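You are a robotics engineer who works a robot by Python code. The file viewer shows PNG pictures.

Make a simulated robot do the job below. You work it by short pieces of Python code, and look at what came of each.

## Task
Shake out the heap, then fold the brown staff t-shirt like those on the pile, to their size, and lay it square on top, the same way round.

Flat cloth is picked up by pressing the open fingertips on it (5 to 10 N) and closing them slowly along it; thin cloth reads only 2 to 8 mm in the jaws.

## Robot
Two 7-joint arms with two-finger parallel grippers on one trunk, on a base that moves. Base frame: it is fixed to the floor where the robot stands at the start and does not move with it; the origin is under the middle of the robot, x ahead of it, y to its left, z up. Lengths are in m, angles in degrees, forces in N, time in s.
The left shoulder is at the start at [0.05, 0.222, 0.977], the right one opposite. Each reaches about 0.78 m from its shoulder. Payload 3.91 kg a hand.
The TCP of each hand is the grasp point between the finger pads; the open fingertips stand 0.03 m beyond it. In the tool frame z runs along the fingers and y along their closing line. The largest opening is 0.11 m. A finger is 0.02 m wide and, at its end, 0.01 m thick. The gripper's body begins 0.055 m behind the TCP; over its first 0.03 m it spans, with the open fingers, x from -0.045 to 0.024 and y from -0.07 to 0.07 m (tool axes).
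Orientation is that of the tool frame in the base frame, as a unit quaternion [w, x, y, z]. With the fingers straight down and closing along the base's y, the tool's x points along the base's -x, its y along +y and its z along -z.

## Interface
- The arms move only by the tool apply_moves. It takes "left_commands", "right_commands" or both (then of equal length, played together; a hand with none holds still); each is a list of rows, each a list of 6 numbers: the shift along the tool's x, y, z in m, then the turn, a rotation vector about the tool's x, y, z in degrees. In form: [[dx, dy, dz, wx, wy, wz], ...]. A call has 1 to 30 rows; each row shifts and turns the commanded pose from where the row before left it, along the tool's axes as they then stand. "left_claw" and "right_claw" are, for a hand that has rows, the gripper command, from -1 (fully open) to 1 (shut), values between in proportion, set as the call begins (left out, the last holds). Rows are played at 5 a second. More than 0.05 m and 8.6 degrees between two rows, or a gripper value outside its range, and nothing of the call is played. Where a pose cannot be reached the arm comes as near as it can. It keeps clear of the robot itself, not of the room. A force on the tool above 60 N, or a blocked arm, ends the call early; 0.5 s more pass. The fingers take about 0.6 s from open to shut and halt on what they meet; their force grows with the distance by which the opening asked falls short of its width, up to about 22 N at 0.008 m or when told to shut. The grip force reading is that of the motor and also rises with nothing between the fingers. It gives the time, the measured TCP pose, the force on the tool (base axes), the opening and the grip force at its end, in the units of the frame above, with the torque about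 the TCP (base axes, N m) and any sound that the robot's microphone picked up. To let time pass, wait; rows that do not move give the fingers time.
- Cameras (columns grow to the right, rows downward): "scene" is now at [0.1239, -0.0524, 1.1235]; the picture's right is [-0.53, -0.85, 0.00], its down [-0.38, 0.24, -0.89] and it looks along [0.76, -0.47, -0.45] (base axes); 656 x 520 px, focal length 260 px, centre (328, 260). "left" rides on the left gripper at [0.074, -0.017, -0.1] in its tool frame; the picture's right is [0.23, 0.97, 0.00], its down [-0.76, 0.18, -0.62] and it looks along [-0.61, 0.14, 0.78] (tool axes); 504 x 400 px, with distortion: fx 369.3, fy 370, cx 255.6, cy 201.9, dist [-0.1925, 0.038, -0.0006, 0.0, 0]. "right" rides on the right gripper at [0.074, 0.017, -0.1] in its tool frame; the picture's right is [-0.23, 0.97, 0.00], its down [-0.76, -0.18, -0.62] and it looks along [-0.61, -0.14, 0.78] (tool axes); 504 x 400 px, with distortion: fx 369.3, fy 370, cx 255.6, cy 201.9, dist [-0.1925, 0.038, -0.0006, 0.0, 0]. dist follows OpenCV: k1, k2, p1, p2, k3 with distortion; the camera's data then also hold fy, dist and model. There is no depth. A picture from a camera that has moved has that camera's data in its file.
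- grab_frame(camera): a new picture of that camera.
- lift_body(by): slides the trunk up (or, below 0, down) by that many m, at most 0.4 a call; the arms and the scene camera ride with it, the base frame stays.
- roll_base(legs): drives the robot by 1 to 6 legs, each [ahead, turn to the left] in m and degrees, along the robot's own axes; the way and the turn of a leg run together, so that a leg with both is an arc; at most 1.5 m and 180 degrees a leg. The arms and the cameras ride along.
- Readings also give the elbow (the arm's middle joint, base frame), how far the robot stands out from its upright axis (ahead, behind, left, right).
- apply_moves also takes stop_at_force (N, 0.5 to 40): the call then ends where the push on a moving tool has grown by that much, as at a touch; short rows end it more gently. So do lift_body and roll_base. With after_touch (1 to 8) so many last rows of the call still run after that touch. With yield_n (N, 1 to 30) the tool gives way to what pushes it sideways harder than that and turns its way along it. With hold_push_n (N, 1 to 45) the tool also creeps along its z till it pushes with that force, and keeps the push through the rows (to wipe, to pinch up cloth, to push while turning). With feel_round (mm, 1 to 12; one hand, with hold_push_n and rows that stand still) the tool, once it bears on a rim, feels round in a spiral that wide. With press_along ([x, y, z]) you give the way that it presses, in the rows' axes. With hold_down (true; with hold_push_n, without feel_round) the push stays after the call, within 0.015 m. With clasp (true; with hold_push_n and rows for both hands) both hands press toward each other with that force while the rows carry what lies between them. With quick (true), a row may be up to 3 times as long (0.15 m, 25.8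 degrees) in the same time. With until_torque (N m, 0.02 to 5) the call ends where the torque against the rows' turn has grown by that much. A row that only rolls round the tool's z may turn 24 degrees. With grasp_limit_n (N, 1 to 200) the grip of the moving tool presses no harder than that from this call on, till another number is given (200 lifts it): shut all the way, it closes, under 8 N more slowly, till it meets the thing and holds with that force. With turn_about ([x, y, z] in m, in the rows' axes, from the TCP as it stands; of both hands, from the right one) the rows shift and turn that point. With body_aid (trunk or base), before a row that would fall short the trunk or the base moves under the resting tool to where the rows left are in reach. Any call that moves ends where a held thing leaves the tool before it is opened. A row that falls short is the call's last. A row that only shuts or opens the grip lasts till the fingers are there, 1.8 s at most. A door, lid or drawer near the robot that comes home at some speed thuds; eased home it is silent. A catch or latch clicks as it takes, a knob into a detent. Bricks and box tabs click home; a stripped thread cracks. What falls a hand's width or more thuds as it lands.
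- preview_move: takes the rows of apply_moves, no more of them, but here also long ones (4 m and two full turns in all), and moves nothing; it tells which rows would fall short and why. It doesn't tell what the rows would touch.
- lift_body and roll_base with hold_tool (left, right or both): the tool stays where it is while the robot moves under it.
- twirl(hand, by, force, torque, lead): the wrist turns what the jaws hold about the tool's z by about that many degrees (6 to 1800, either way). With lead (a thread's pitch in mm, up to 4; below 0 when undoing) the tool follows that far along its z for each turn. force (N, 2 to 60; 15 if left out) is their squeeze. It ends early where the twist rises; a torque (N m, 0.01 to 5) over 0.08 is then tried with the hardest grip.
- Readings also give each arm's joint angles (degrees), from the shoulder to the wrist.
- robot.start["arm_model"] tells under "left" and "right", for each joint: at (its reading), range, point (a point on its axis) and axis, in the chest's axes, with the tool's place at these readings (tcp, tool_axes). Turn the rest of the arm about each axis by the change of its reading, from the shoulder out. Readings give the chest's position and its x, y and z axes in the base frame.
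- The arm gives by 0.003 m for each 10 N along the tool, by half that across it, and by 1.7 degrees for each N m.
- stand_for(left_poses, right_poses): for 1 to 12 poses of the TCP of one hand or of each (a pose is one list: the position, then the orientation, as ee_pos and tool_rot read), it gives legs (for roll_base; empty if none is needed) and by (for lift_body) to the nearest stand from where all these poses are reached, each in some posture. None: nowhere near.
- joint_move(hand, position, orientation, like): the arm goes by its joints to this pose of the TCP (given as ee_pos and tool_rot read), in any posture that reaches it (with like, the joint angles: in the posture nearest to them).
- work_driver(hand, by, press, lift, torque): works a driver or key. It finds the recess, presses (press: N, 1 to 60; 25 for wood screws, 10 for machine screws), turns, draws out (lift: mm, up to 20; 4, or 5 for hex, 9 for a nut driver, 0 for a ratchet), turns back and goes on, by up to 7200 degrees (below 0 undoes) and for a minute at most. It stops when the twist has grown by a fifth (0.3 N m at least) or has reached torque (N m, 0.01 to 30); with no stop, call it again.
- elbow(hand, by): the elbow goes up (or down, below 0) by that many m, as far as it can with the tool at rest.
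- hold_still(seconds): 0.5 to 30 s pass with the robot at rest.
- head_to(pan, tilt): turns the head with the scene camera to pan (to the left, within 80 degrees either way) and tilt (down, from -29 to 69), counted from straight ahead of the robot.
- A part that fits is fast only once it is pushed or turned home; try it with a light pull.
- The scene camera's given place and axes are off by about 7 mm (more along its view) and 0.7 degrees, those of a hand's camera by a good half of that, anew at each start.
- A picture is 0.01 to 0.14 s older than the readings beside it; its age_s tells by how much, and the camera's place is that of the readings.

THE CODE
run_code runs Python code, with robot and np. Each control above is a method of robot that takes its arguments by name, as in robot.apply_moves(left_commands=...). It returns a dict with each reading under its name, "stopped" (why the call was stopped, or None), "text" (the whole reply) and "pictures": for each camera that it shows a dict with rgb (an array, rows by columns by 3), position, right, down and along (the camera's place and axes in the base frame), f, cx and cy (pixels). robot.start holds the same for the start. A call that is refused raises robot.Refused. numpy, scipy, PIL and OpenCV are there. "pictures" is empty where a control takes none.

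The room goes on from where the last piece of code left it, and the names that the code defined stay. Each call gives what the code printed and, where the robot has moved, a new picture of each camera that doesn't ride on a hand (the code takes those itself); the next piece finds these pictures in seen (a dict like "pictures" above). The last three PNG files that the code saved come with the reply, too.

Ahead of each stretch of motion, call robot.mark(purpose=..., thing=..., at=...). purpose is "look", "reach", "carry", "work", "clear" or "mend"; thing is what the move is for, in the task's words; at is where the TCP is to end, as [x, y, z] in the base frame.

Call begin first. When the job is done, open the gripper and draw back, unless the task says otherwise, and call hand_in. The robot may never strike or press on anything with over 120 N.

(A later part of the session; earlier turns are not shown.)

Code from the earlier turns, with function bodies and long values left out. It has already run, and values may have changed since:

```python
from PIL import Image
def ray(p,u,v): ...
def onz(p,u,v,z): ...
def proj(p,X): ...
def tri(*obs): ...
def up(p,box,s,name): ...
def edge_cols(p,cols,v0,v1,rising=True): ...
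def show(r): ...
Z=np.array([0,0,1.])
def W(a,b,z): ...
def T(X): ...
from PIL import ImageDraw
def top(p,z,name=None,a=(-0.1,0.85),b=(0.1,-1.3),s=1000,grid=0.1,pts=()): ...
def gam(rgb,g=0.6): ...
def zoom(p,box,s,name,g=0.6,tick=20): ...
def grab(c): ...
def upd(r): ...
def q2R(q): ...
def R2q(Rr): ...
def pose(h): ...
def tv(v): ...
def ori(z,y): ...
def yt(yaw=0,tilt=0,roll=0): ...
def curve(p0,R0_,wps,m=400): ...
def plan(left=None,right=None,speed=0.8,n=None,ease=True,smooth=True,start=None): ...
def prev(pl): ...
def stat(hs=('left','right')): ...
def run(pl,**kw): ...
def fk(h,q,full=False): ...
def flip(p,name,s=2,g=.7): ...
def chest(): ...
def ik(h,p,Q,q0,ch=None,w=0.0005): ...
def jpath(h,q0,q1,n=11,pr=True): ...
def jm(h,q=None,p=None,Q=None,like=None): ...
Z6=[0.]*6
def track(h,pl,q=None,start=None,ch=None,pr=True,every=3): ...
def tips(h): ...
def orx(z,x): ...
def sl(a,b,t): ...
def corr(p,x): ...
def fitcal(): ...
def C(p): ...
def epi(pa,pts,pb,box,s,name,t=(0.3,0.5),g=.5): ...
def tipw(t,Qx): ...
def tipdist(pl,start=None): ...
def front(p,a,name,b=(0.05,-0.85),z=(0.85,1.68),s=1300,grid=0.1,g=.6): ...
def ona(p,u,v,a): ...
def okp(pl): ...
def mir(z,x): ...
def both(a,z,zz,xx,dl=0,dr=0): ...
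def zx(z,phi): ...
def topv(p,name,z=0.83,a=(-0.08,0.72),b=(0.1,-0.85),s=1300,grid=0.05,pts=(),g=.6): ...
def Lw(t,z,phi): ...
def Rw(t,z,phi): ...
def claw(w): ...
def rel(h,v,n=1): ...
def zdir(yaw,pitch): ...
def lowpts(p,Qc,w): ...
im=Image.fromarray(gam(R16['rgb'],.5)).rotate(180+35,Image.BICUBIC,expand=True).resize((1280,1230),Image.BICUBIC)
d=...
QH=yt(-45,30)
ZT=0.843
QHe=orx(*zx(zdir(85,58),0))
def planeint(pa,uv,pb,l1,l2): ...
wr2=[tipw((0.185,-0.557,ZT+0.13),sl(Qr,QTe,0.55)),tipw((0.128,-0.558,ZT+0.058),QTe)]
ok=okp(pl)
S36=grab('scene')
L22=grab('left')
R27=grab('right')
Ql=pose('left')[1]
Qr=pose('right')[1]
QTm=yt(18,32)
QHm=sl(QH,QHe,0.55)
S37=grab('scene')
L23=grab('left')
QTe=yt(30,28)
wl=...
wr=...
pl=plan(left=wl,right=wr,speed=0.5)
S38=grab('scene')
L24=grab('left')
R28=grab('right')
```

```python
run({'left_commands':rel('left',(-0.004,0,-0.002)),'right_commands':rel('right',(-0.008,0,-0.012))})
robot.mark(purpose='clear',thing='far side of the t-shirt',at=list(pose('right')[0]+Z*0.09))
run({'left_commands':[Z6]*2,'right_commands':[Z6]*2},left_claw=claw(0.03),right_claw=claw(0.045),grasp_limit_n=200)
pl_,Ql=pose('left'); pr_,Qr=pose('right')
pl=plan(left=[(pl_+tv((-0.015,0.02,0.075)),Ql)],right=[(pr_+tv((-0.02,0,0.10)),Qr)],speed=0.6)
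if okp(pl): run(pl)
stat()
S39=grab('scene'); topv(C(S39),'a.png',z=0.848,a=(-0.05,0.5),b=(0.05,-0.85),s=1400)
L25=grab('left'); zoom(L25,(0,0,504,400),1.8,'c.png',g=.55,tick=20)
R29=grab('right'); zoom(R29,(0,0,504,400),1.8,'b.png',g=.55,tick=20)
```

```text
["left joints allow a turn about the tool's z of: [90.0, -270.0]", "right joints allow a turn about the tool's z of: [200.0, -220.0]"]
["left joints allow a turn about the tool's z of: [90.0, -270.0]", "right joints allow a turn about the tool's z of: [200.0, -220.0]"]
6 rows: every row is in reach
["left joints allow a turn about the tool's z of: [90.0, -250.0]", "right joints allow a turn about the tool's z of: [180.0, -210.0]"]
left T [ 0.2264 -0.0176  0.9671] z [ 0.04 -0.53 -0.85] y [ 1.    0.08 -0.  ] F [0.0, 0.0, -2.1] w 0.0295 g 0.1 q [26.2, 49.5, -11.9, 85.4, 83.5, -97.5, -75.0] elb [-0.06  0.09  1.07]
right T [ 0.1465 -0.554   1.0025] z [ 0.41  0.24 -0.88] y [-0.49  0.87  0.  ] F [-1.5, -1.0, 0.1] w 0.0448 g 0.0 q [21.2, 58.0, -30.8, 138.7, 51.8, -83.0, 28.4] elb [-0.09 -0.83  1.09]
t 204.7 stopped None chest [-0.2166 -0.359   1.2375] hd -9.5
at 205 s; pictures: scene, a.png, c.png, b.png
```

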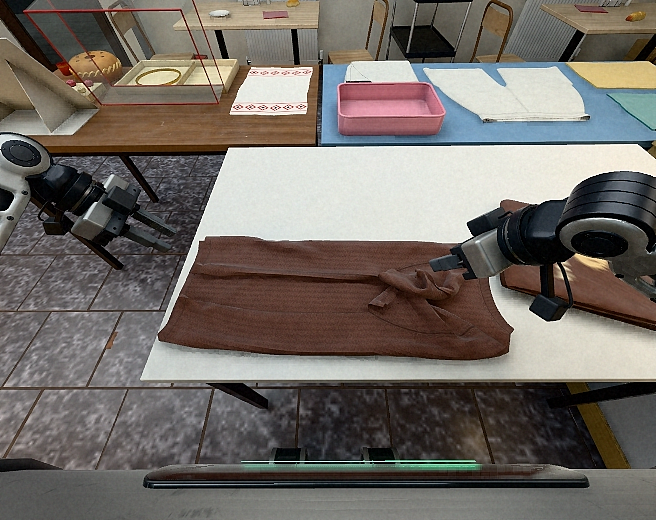

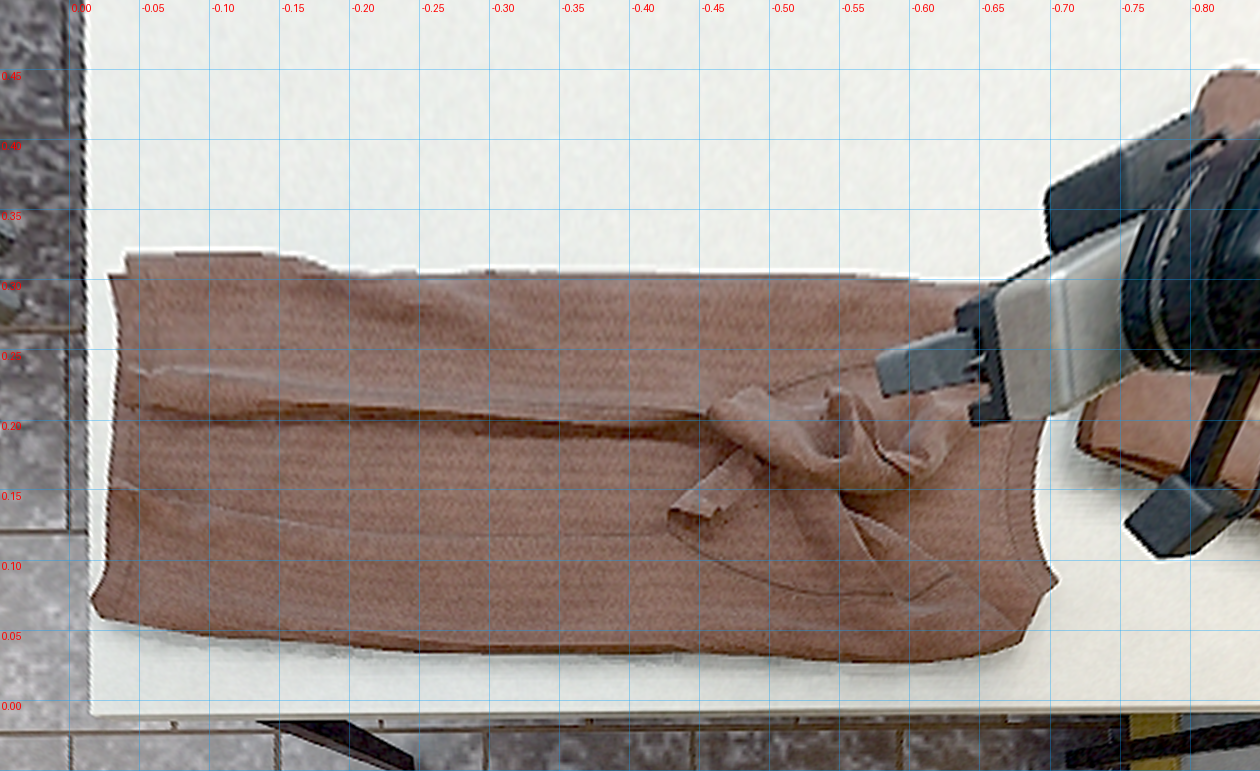

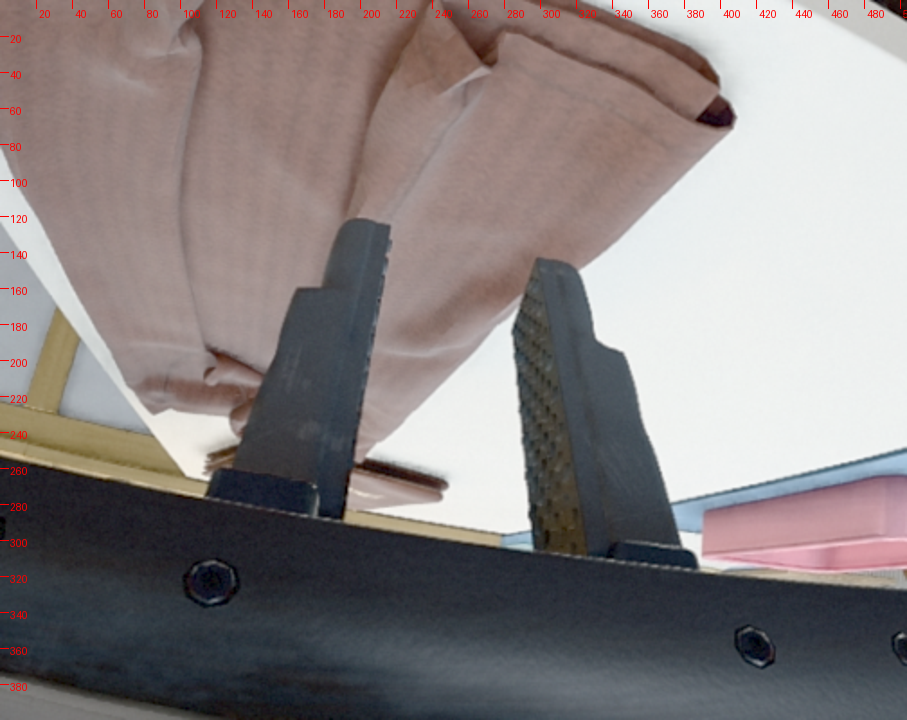

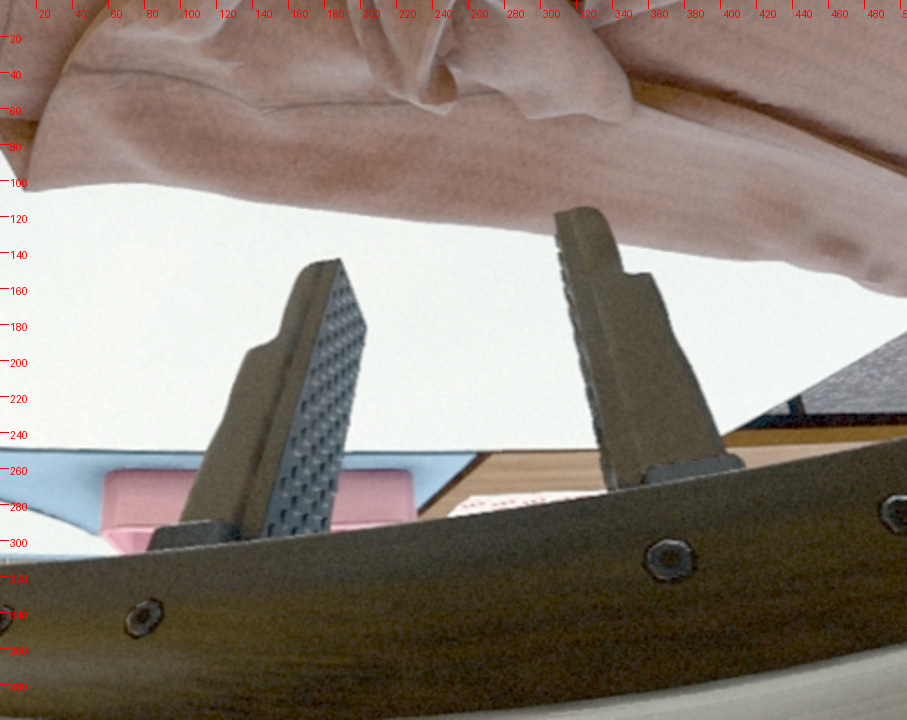

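```python
zoom(S39,(360,250,490,340),9,'a.png',g=.5,tick=10)
zoom(R29,(130,0,380,110),5,'b.png',g=.5,tick=10)
zoom(L25,(40,160,200,270),7,'c.png',g=.5,tick=10)
c=C(S39)
for nm,obs in dict(tip=[(c,419.5,270.5),(R29,243,60)],cl=[(c,381,274),(R29,350,63)]).items():
    X,e=tri(*obs); print(nm,T(X),np.round(e,4))
```

```text
tip [ 0.1921 -0.5329  0.8907] [0.0008 0.0008]
cl [ 0.1901 -0.4556  0.8786] [0.0001 0.0001]
at 205 s; pictures: a.png, b.png, c.png
```

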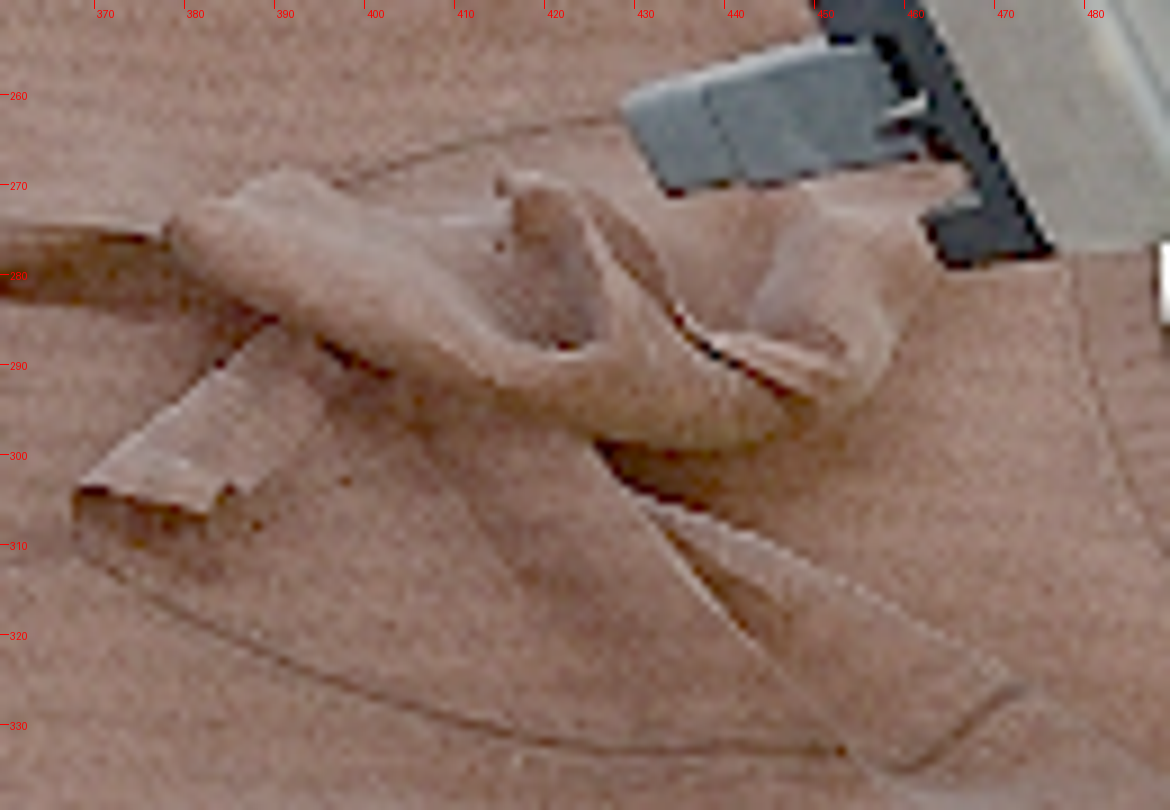

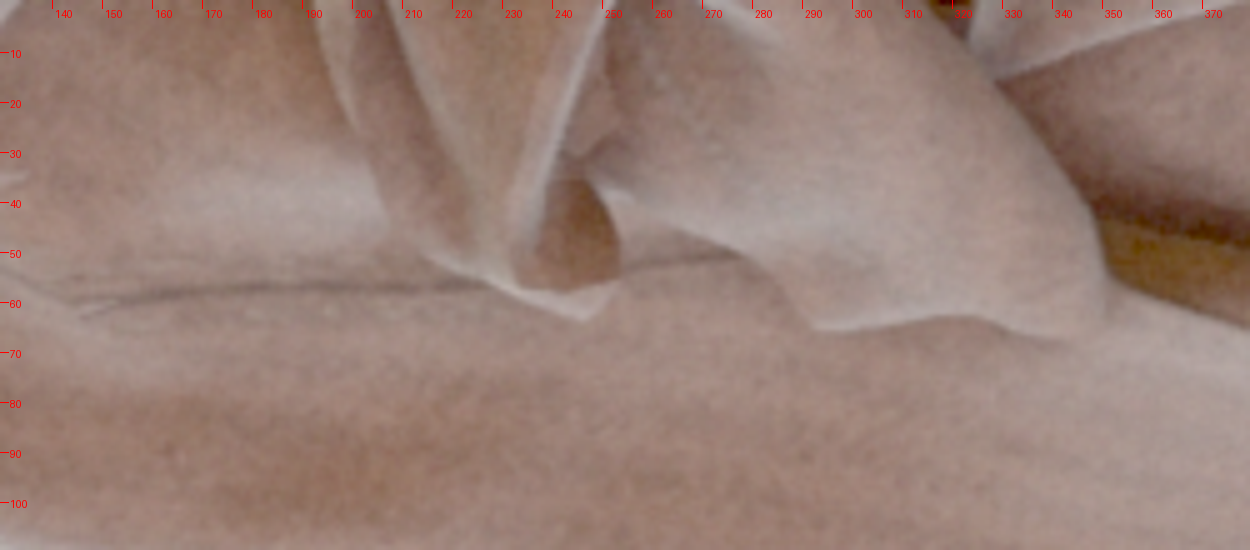

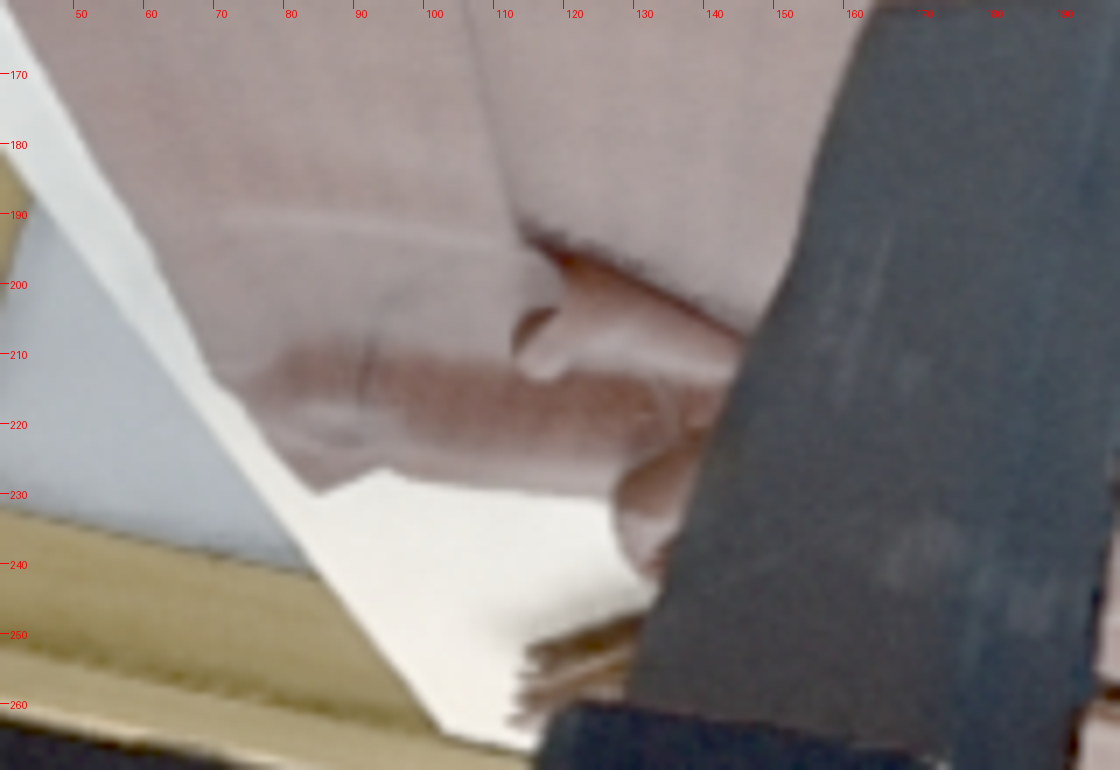

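```python
Qr=pose('right')[1]
gC=tipw((0.190,-0.536,0.874),Qr)
robot.mark(purpose='mend',thing='bunched far sleeve of the t-shirt',at=list(gC[0]))
pl=plan(right=[tipw((0.188,-0.537,0.915),Qr),gC],speed=0.5)
if okp(pl): run(pl,right_claw=claw(0.035))
R30=grab('right'); zoom(R30,(0,0,504,400),1.8,'b.png',g=.55,tick=20)
run({'right_commands':[Z6]*3},right_claw=1); stat(['right'])
R31=grab('right'); zoom(R31,(0,0,504,400),1.8,'c.png',g=.55,tick=20)
```

```text
7 rows: every row is in reach
["right joints allow a turn about the tool's z of: [190.0, -250.0]"]
["right joints allow a turn about the tool's z of: [190.0, -250.0]"]
right T [ 0.1779 -0.5425  0.9001] z [ 0.41  0.24 -0.88] y [-0.49  0.87  0.  ] F [-0.4, -1.0, 1.5] w 0.0044 g 6.5 q [15.7, 49.8, -39.8, 122.9, 37.9, -70.1, 21.9] elb [-0.1  -0.8   1.05]
t 212.6 stopped None chest [-0.2167 -0.359   1.2375] hd -9.5
at 213 s; pictures: scene, b.png, c.png
```

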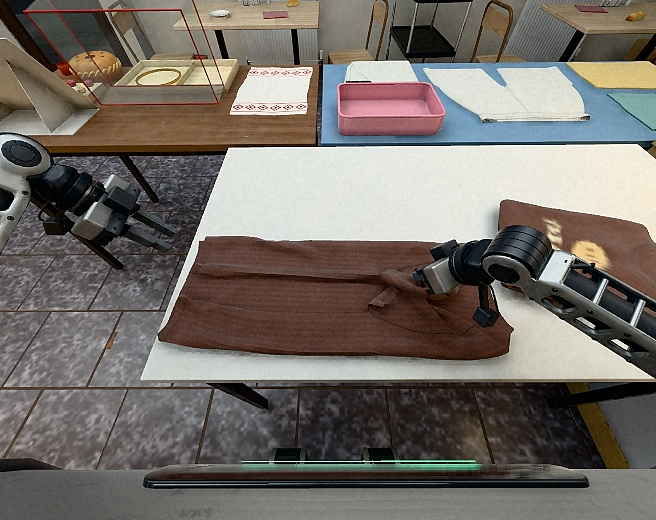

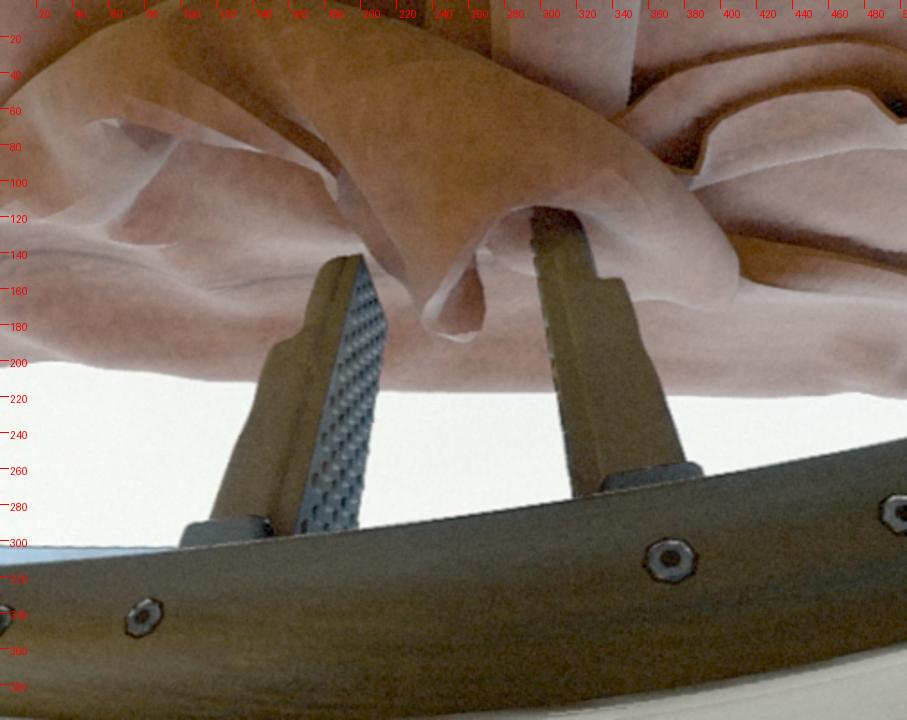

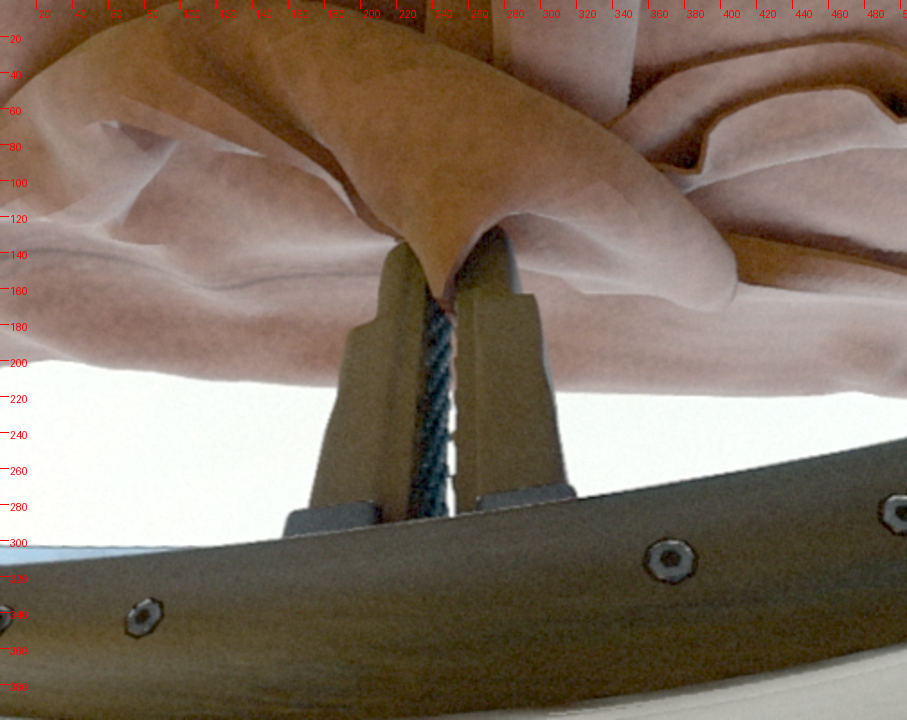

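```python
stat()
```

```text
left T [ 0.2266 -0.0176  0.9668] z [ 0.04 -0.53 -0.85] y [ 1.    0.08 -0.  ] F [0.0, -0.1, -2.2] w 0.0295 g 0.0 q [26.3, 49.4, -11.9, 85.3, 83.5, -97.5, -75.1] elb [-0.06  0.09  1.07]
right T [ 0.1779 -0.5425  0.9001] z [ 0.41  0.24 -0.88] y [-0.49  0.87  0.  ] F [-0.4, -1.0, 1.5] w 0.0044 g 6.5 q [15.7, 49.8, -39.8, 122.9, 37.9, -70.1, 21.9] elb [-0.1  -0.8   1.05]
t 212.6 stopped None chest [-0.2167 -0.359   1.2375] hd -9.5
at 213 s; pictures: none, as the robot has not moved
```

```python
ps=C(grab('scene')); pr_=grab('right'); pl_=grab('left')
topv(ps,'a.png',z=0.848,a=(-0.08,0.55),b=(0.1,-1.2),s=1000)
zoom(pr_,(0,0,504,400),2,'b.png')
zoom(ps,(0,0,656,520),1.8,'c.png',tick=40)
```

```text
at 213 s; pictures: a.png, b.png, c.png
```

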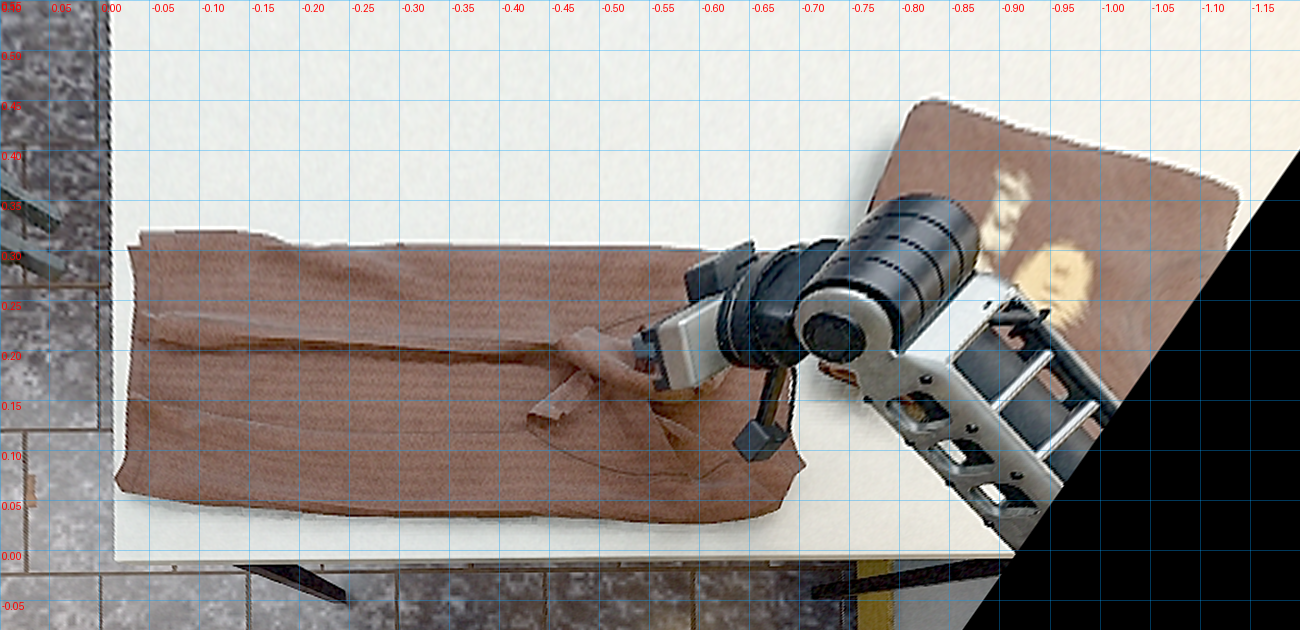

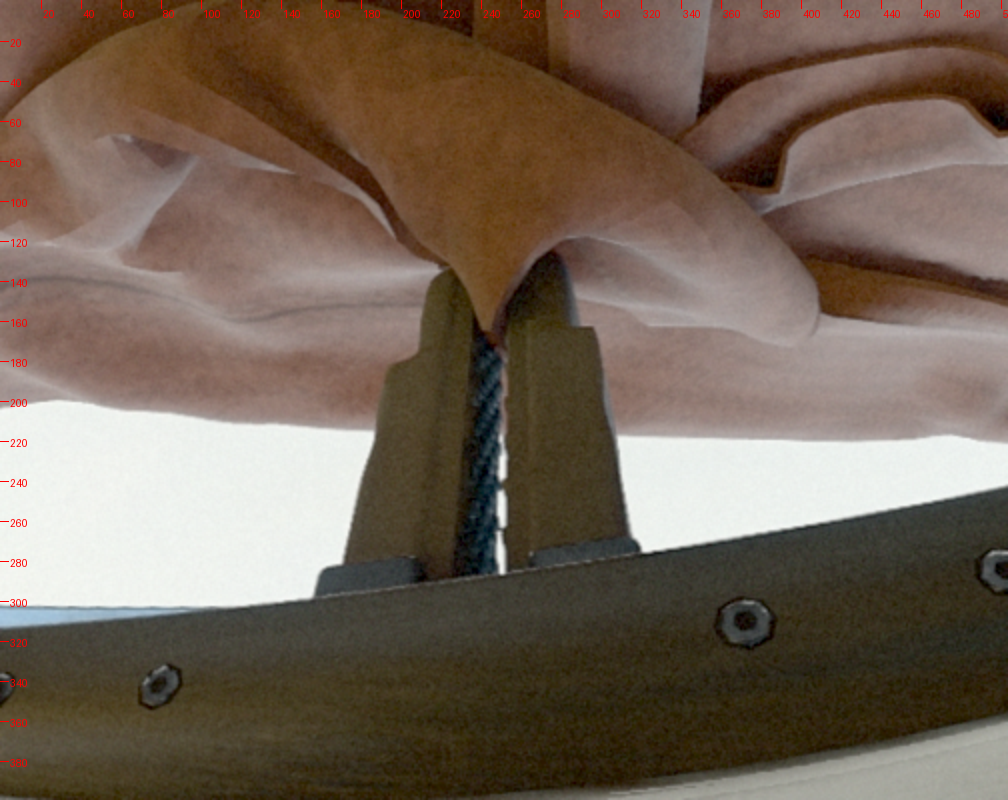

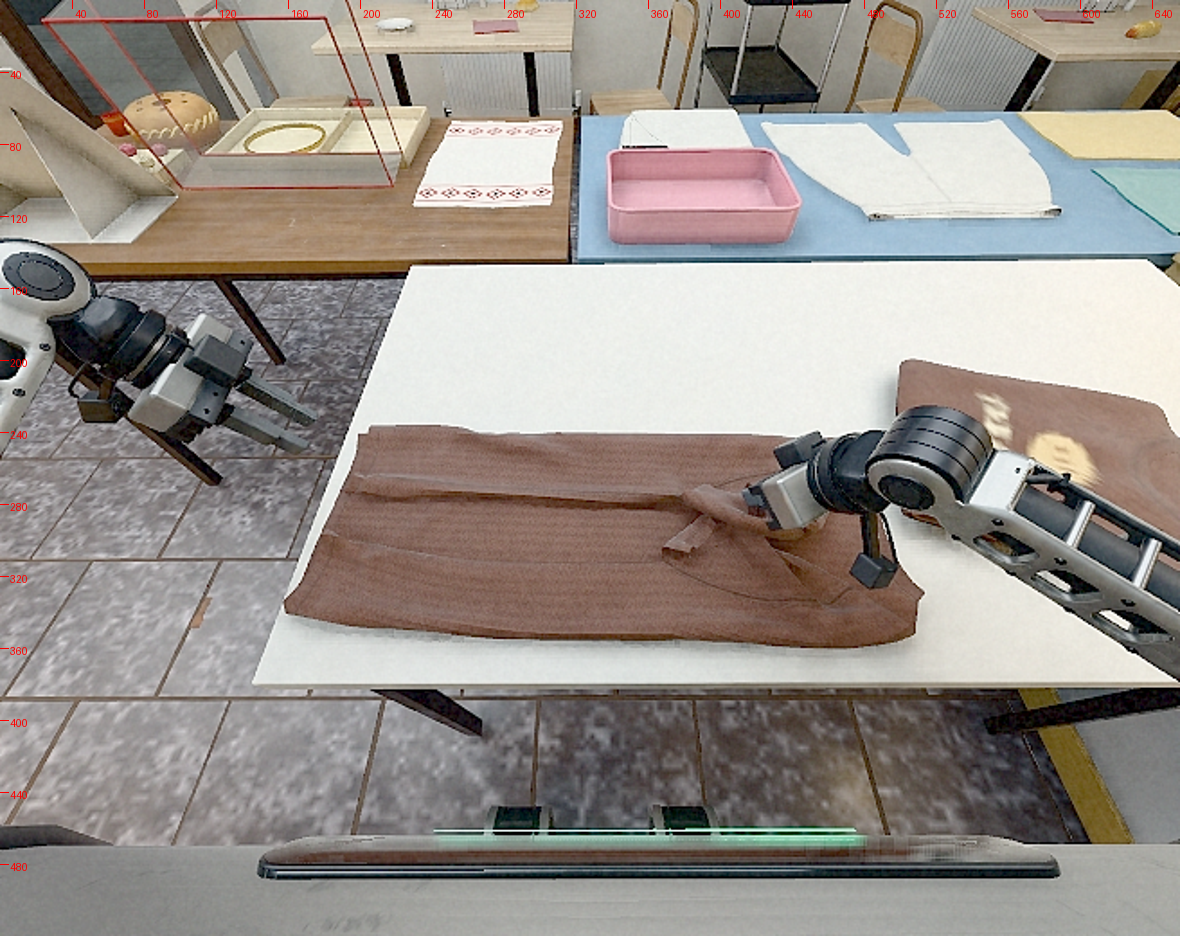

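```python
wp=[tipw((0.165,-0.538,ZT+0.068),yt(42,28)),tipw((0.13,-0.545,ZT+0.06),yt(53,28)),tipw((0.108,-0.55,ZT+0.032),yt(60,28))]
pl=plan(right=wp,speed=0.45)
print(len(pl['right_commands']))
if okp(pl):
    robot.mark(purpose='work',thing='far sleeve of the brown t-shirt',at=list(map(float,wp[-1][0])))
    run(pl); stat()
    ps=C(grab('scene')); pr_=grab('right')
    topv(ps,'a.png',z=0.848,a=(-0.05,0.45),b=(-0.25,-0.9),s=1800)
    zoom(pr_,(0,0,504,400),2,'b.png')
    zoom(grab('left'),(0,0,504,400),2,'c.png')
```

```text
10
10 rows: every row is in reach
["right joints allow a turn about the tool's z of: [230.0, -170.0]"]
left T [ 0.2268 -0.0176  0.9677] z [ 0.04 -0.53 -0.85] y [ 1.    0.08 -0.  ] F [-0.1, -0.2, -2.1] w 0.0295 g 0.1 q [26.3, 49.4, -11.9, 85.3, 83.5, -97.6, -75.0] elb [-0.06  0.09  1.07]
right T [ 0.1011 -0.5627  0.9013] z [ 0.23  0.41 -0.88] y [-0.87  0.49  0.  ] F [-0.5, -1.0, 0.0] w 0.0044 g 6.5 q [8.6, 68.3, -39.9, 129.6, 58.8, -54.9, -10.5] elb [-0.13 -0.85  1.12]
t 215.1 stopped None chest [-0.2166 -0.359   1.2375] hd -9.5
at 216 s; pictures: scene, a.png, b.png, c.png
```

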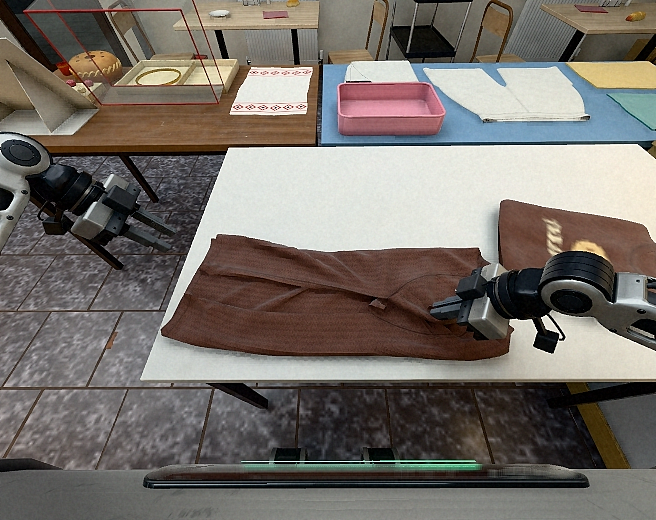

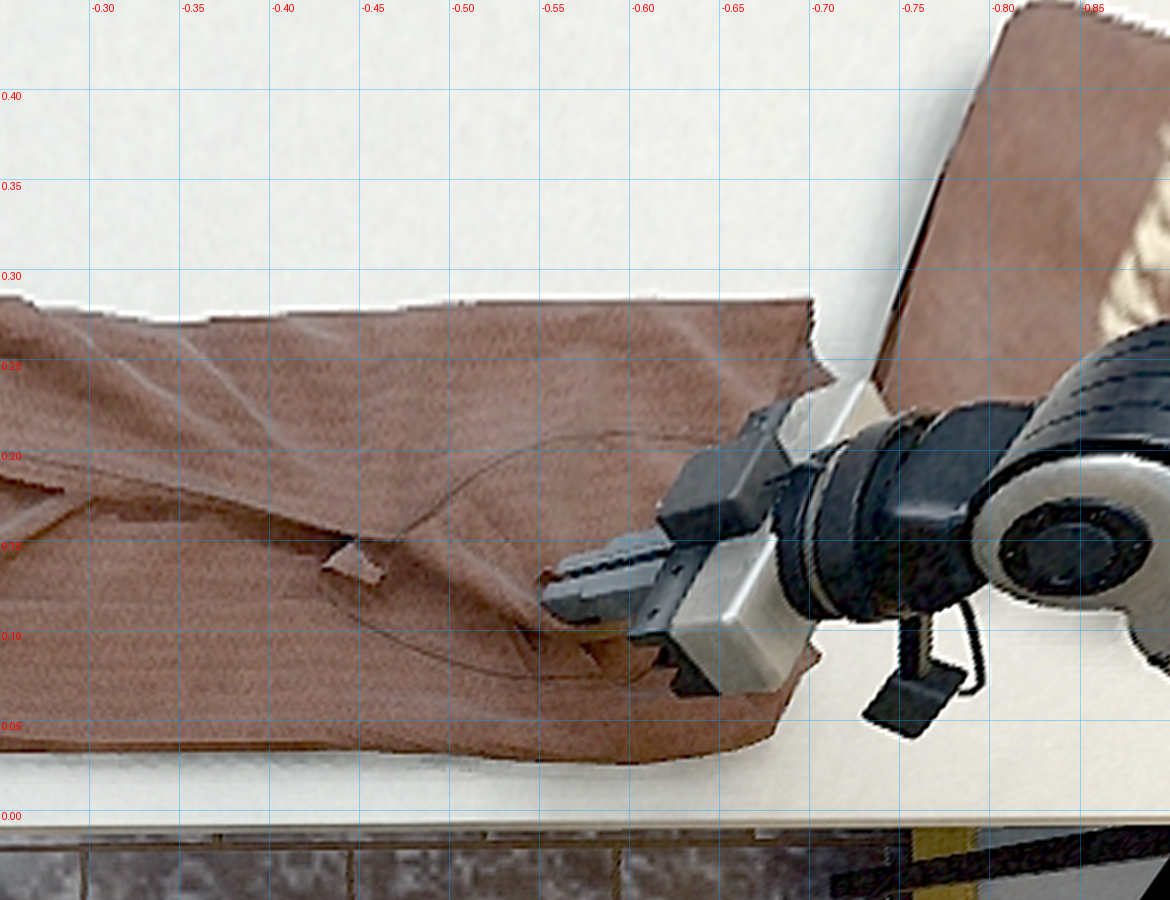

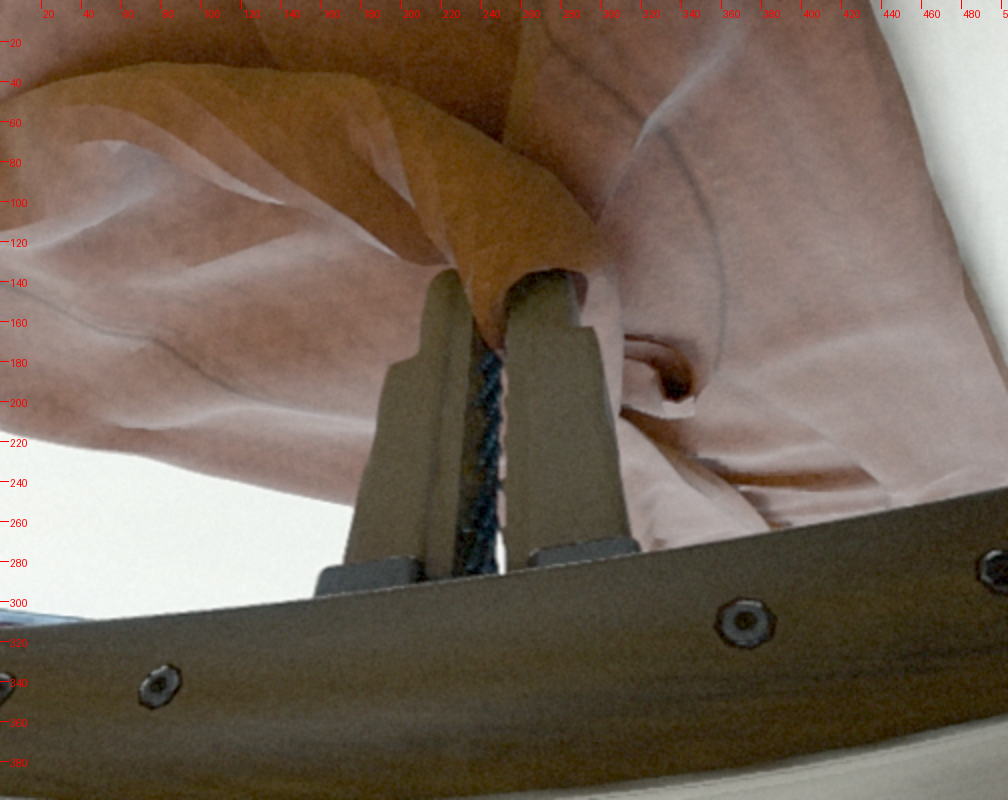

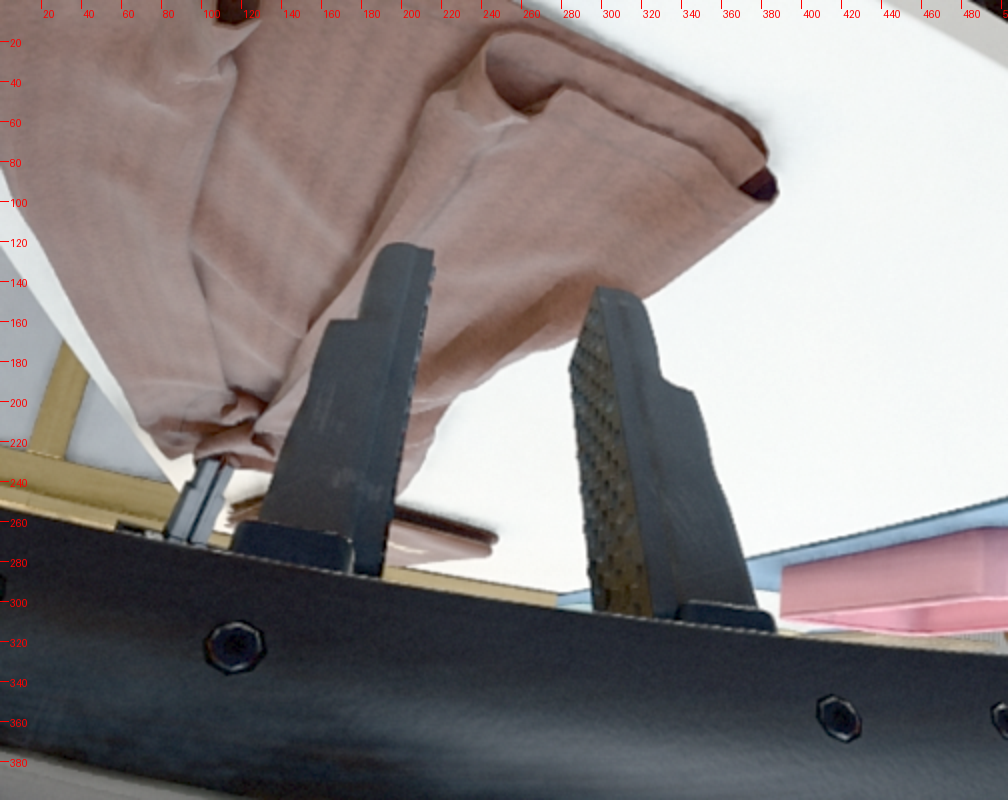

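```python
topv(ps,'a.png',z=0.848,a=(-0.05,0.45),b=(0.05,-0.8),s=1600)
zoom(ps,(150,210,530,380),3.6,'b.png')
```

```text
at 216 s; pictures: a.png, b.png
```

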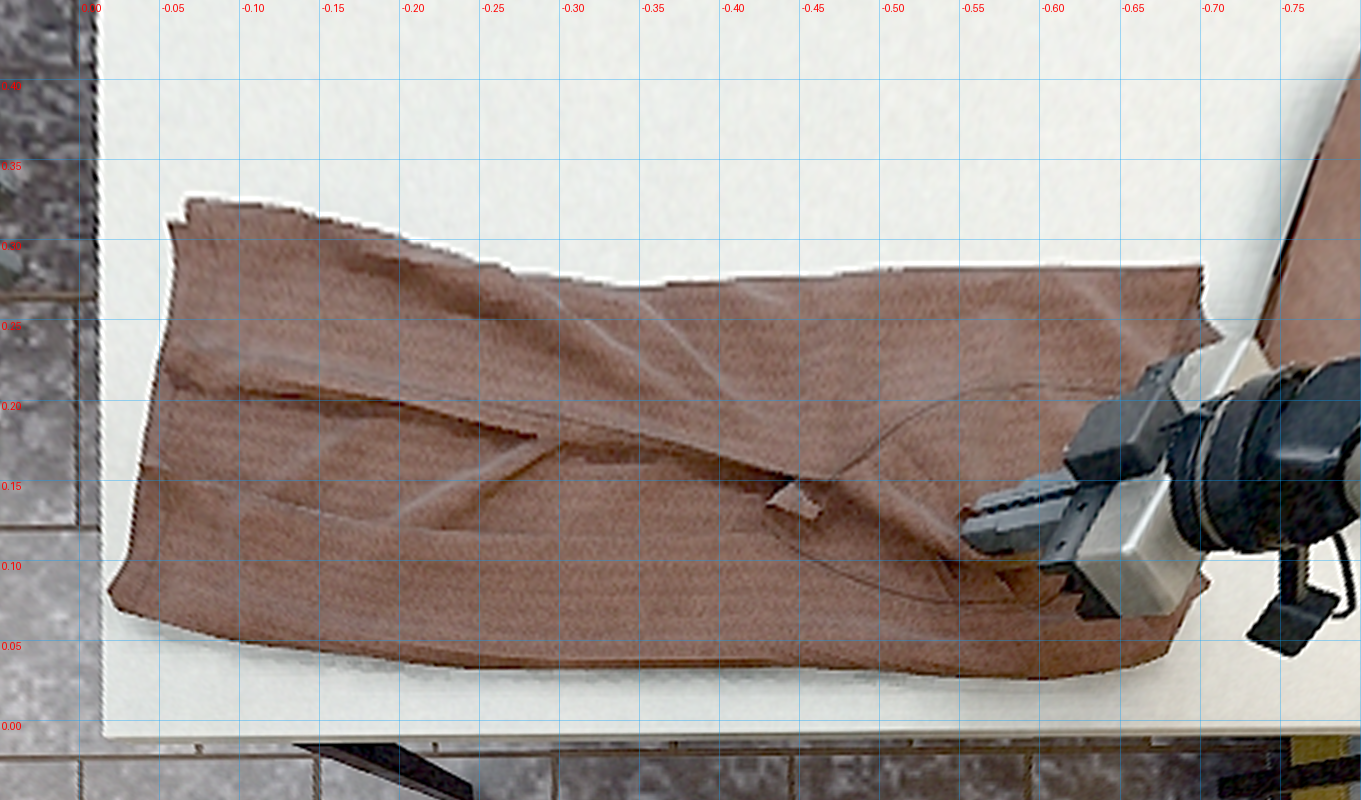

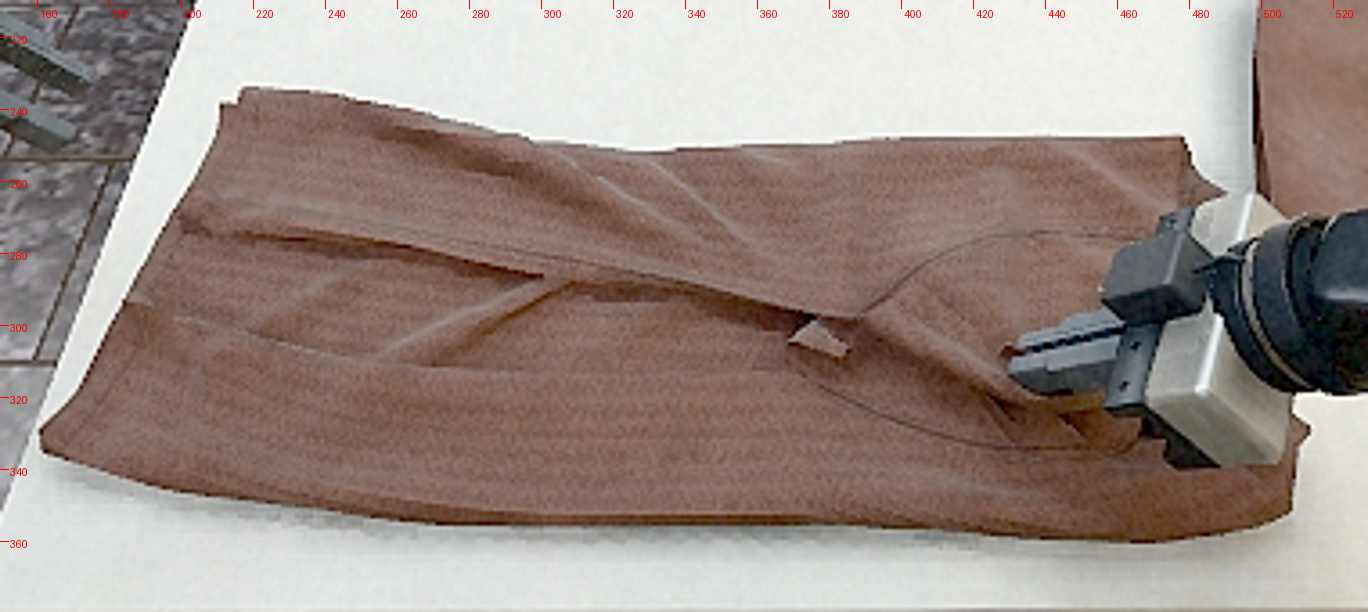

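```python
import os,glob
print(sorted(glob.glob('*.png')))
pics={}
for k,v in list(globals().items()):
    if isinstance(v,dict):
        if 'rgb' in v: pics[k]=v
        elif any(isinstance(x,dict) and 'rgb' in x for x in v.values()):
            for kk,x in v.items():
                if isinstance(x,dict) and 'rgb' in x: pics[k+'.'+str(kk)]=x
print([(k,v['rgb'].shape[1]) for k,v in pics.items()])
sc=[(k,v) for k,v in pics.items() if v['rgb'].shape[1]==656]
n=len(sc); cols=5; rows=(n+cols-1)//cols
im=Image.new('RGB',(cols*328,rows*260))
d=ImageDraw.Draw(im)
for i,(k,v) in enumerate(sc):
    im.paste(Image.fromarray(gam(v['rgb'],0.7)).resize((328,260)),((i%cols)*328,(i//cols)*260)); d.text(((i%cols)*328+4,(i//cols)*260+4),k,fill=(255,255,0))
im.save('a.png')
```

```text
['a.png', 'b.png', 'c.png', 'left.png', 'right.png']
Traceback (most recent call last):
  File "code88", line 9, in <module>
    for kk,x in v.items():
                ~~~~~~~^^
RuntimeError: dictionary changed size during iteration
at 216 s; pictures: none, as the robot has not moved
```

```python
def _find():
    out={}
    for k,v in list(globals().items()):
        if k in('pics','v','x'): continue
        if isinstance(v,dict):
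            if 'rgb' in v: out[k]=v
            else:
                for kk,x in list(v.items()):
                    if isinstance(x,dict) and 'rgb' in x: out[k+'.'+str(kk)]=x
    return out
pics=_find()
print([(k,v['rgb'].shape[1]) for k,v in pics.items()])
sc=[(k,v) for k,v in pics.items() if v['rgb'].shape[1]==656]
def sheet(sc,name,cols=5):
    n=len(sc); rows=(n+cols-1)//cols
    im=Image.new('RGB',(cols*328,rows*260)); d=ImageDraw.Draw(im)
    for i,(k,v) in enumerate(sc):
        im.paste(Image.fromarray(gam(v['rgb'],0.7)).resize((328,260)),((i%cols)*328,(i//cols)*260)); d.text(((i%cols)*328+4,(i//cols)*260+4),k,fill=(255,255,0))
    im.save(name)
sheet(sc,'a.png')
```

```text
[('seen.scene', 656), ('c', 656), ('q', 504), ('S0', 656), ('L0', 504), ('R0', 504), ('S1', 656), ('L1', 504), ('R1', 504), ('R2', 504), ('R3', 504), ('R4', 504), ('R5', 504), ('S2', 656), ('S3', 656), ('R6', 504), ('L2', 504), ('S4', 656), ('L3', 504), ('S5', 656), ('L4', 504), ('L5', 504), ('S6', 656), ('S7', 656), ('L6', 504), ('R7', 504), ('S8', 656), ('S9', 656), ('R8', 504), ('S10', 656), ('R9', 504), ('S11', 656), ('R10', 504), ('S12', 656), ('L7', 504), ('R11', 504), ('S13', 656), ('c13', 656), ('c12', 656), ('S14', 656), ('S15', 656), ('S16', 656), ('S17', 656), ('L8', 504), ('R12', 504), ('S18', 656), ('L9', 504), ('S19', 656), ('L10', 504), ('R13', 504), ('S20', 656), ('L11', 504), ('S21', 656), ('L12', 504), ('S22', 656), ('L13', 504), ('S23', 656), ('L14', 504), ('S24', 656), ('L15', 504), ('R14', 504), ('S25', 656), ('R15', 504), ('L16', 504), ('S26', 656), ('R16', 504), ('L17', 504), ('S27', 656), ('R17', 504), ('S28', 656), ('R18', 504), ('S29', 656), ('R19', 504), ('S30', 656), ('R20', 504), ('S31', 656), ('R21', 504), ('S32', 656), ('R22', 504), ('S33', 656), ('R23', 504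), ('L18', 504), ('R24', 504), ('L19', 504), ('R25', 504), ('R26', 504), ('L20', 504), ('S34', 656), ('S35', 656), ('L21', 504), ('S36', 656), ('L22', 504), ('R27', 504), ('S37', 656), ('L23', 504), ('S38', 656), ('L24', 504), ('R28', 504), ('pl_', 504), ('pr_', 504), ('S39', 656), ('L25', 504), ('R29', 504), ('R30', 504), ('R31', 504), ('ps', 656)]
at 216 s; pictures: none, as the robot has not moved
```

View /tmp/a.png

```text
The path /tmp/a.png does not exist. Please provide a valid path.
```

```python
print(os.getcwd())
sheet([(k,pics[k]) for k in ['S%d'%i for i in range(15,40)]],'b.png')
```

```text
/workdir/runs/start0
at 216 s; pictures: b.png
```

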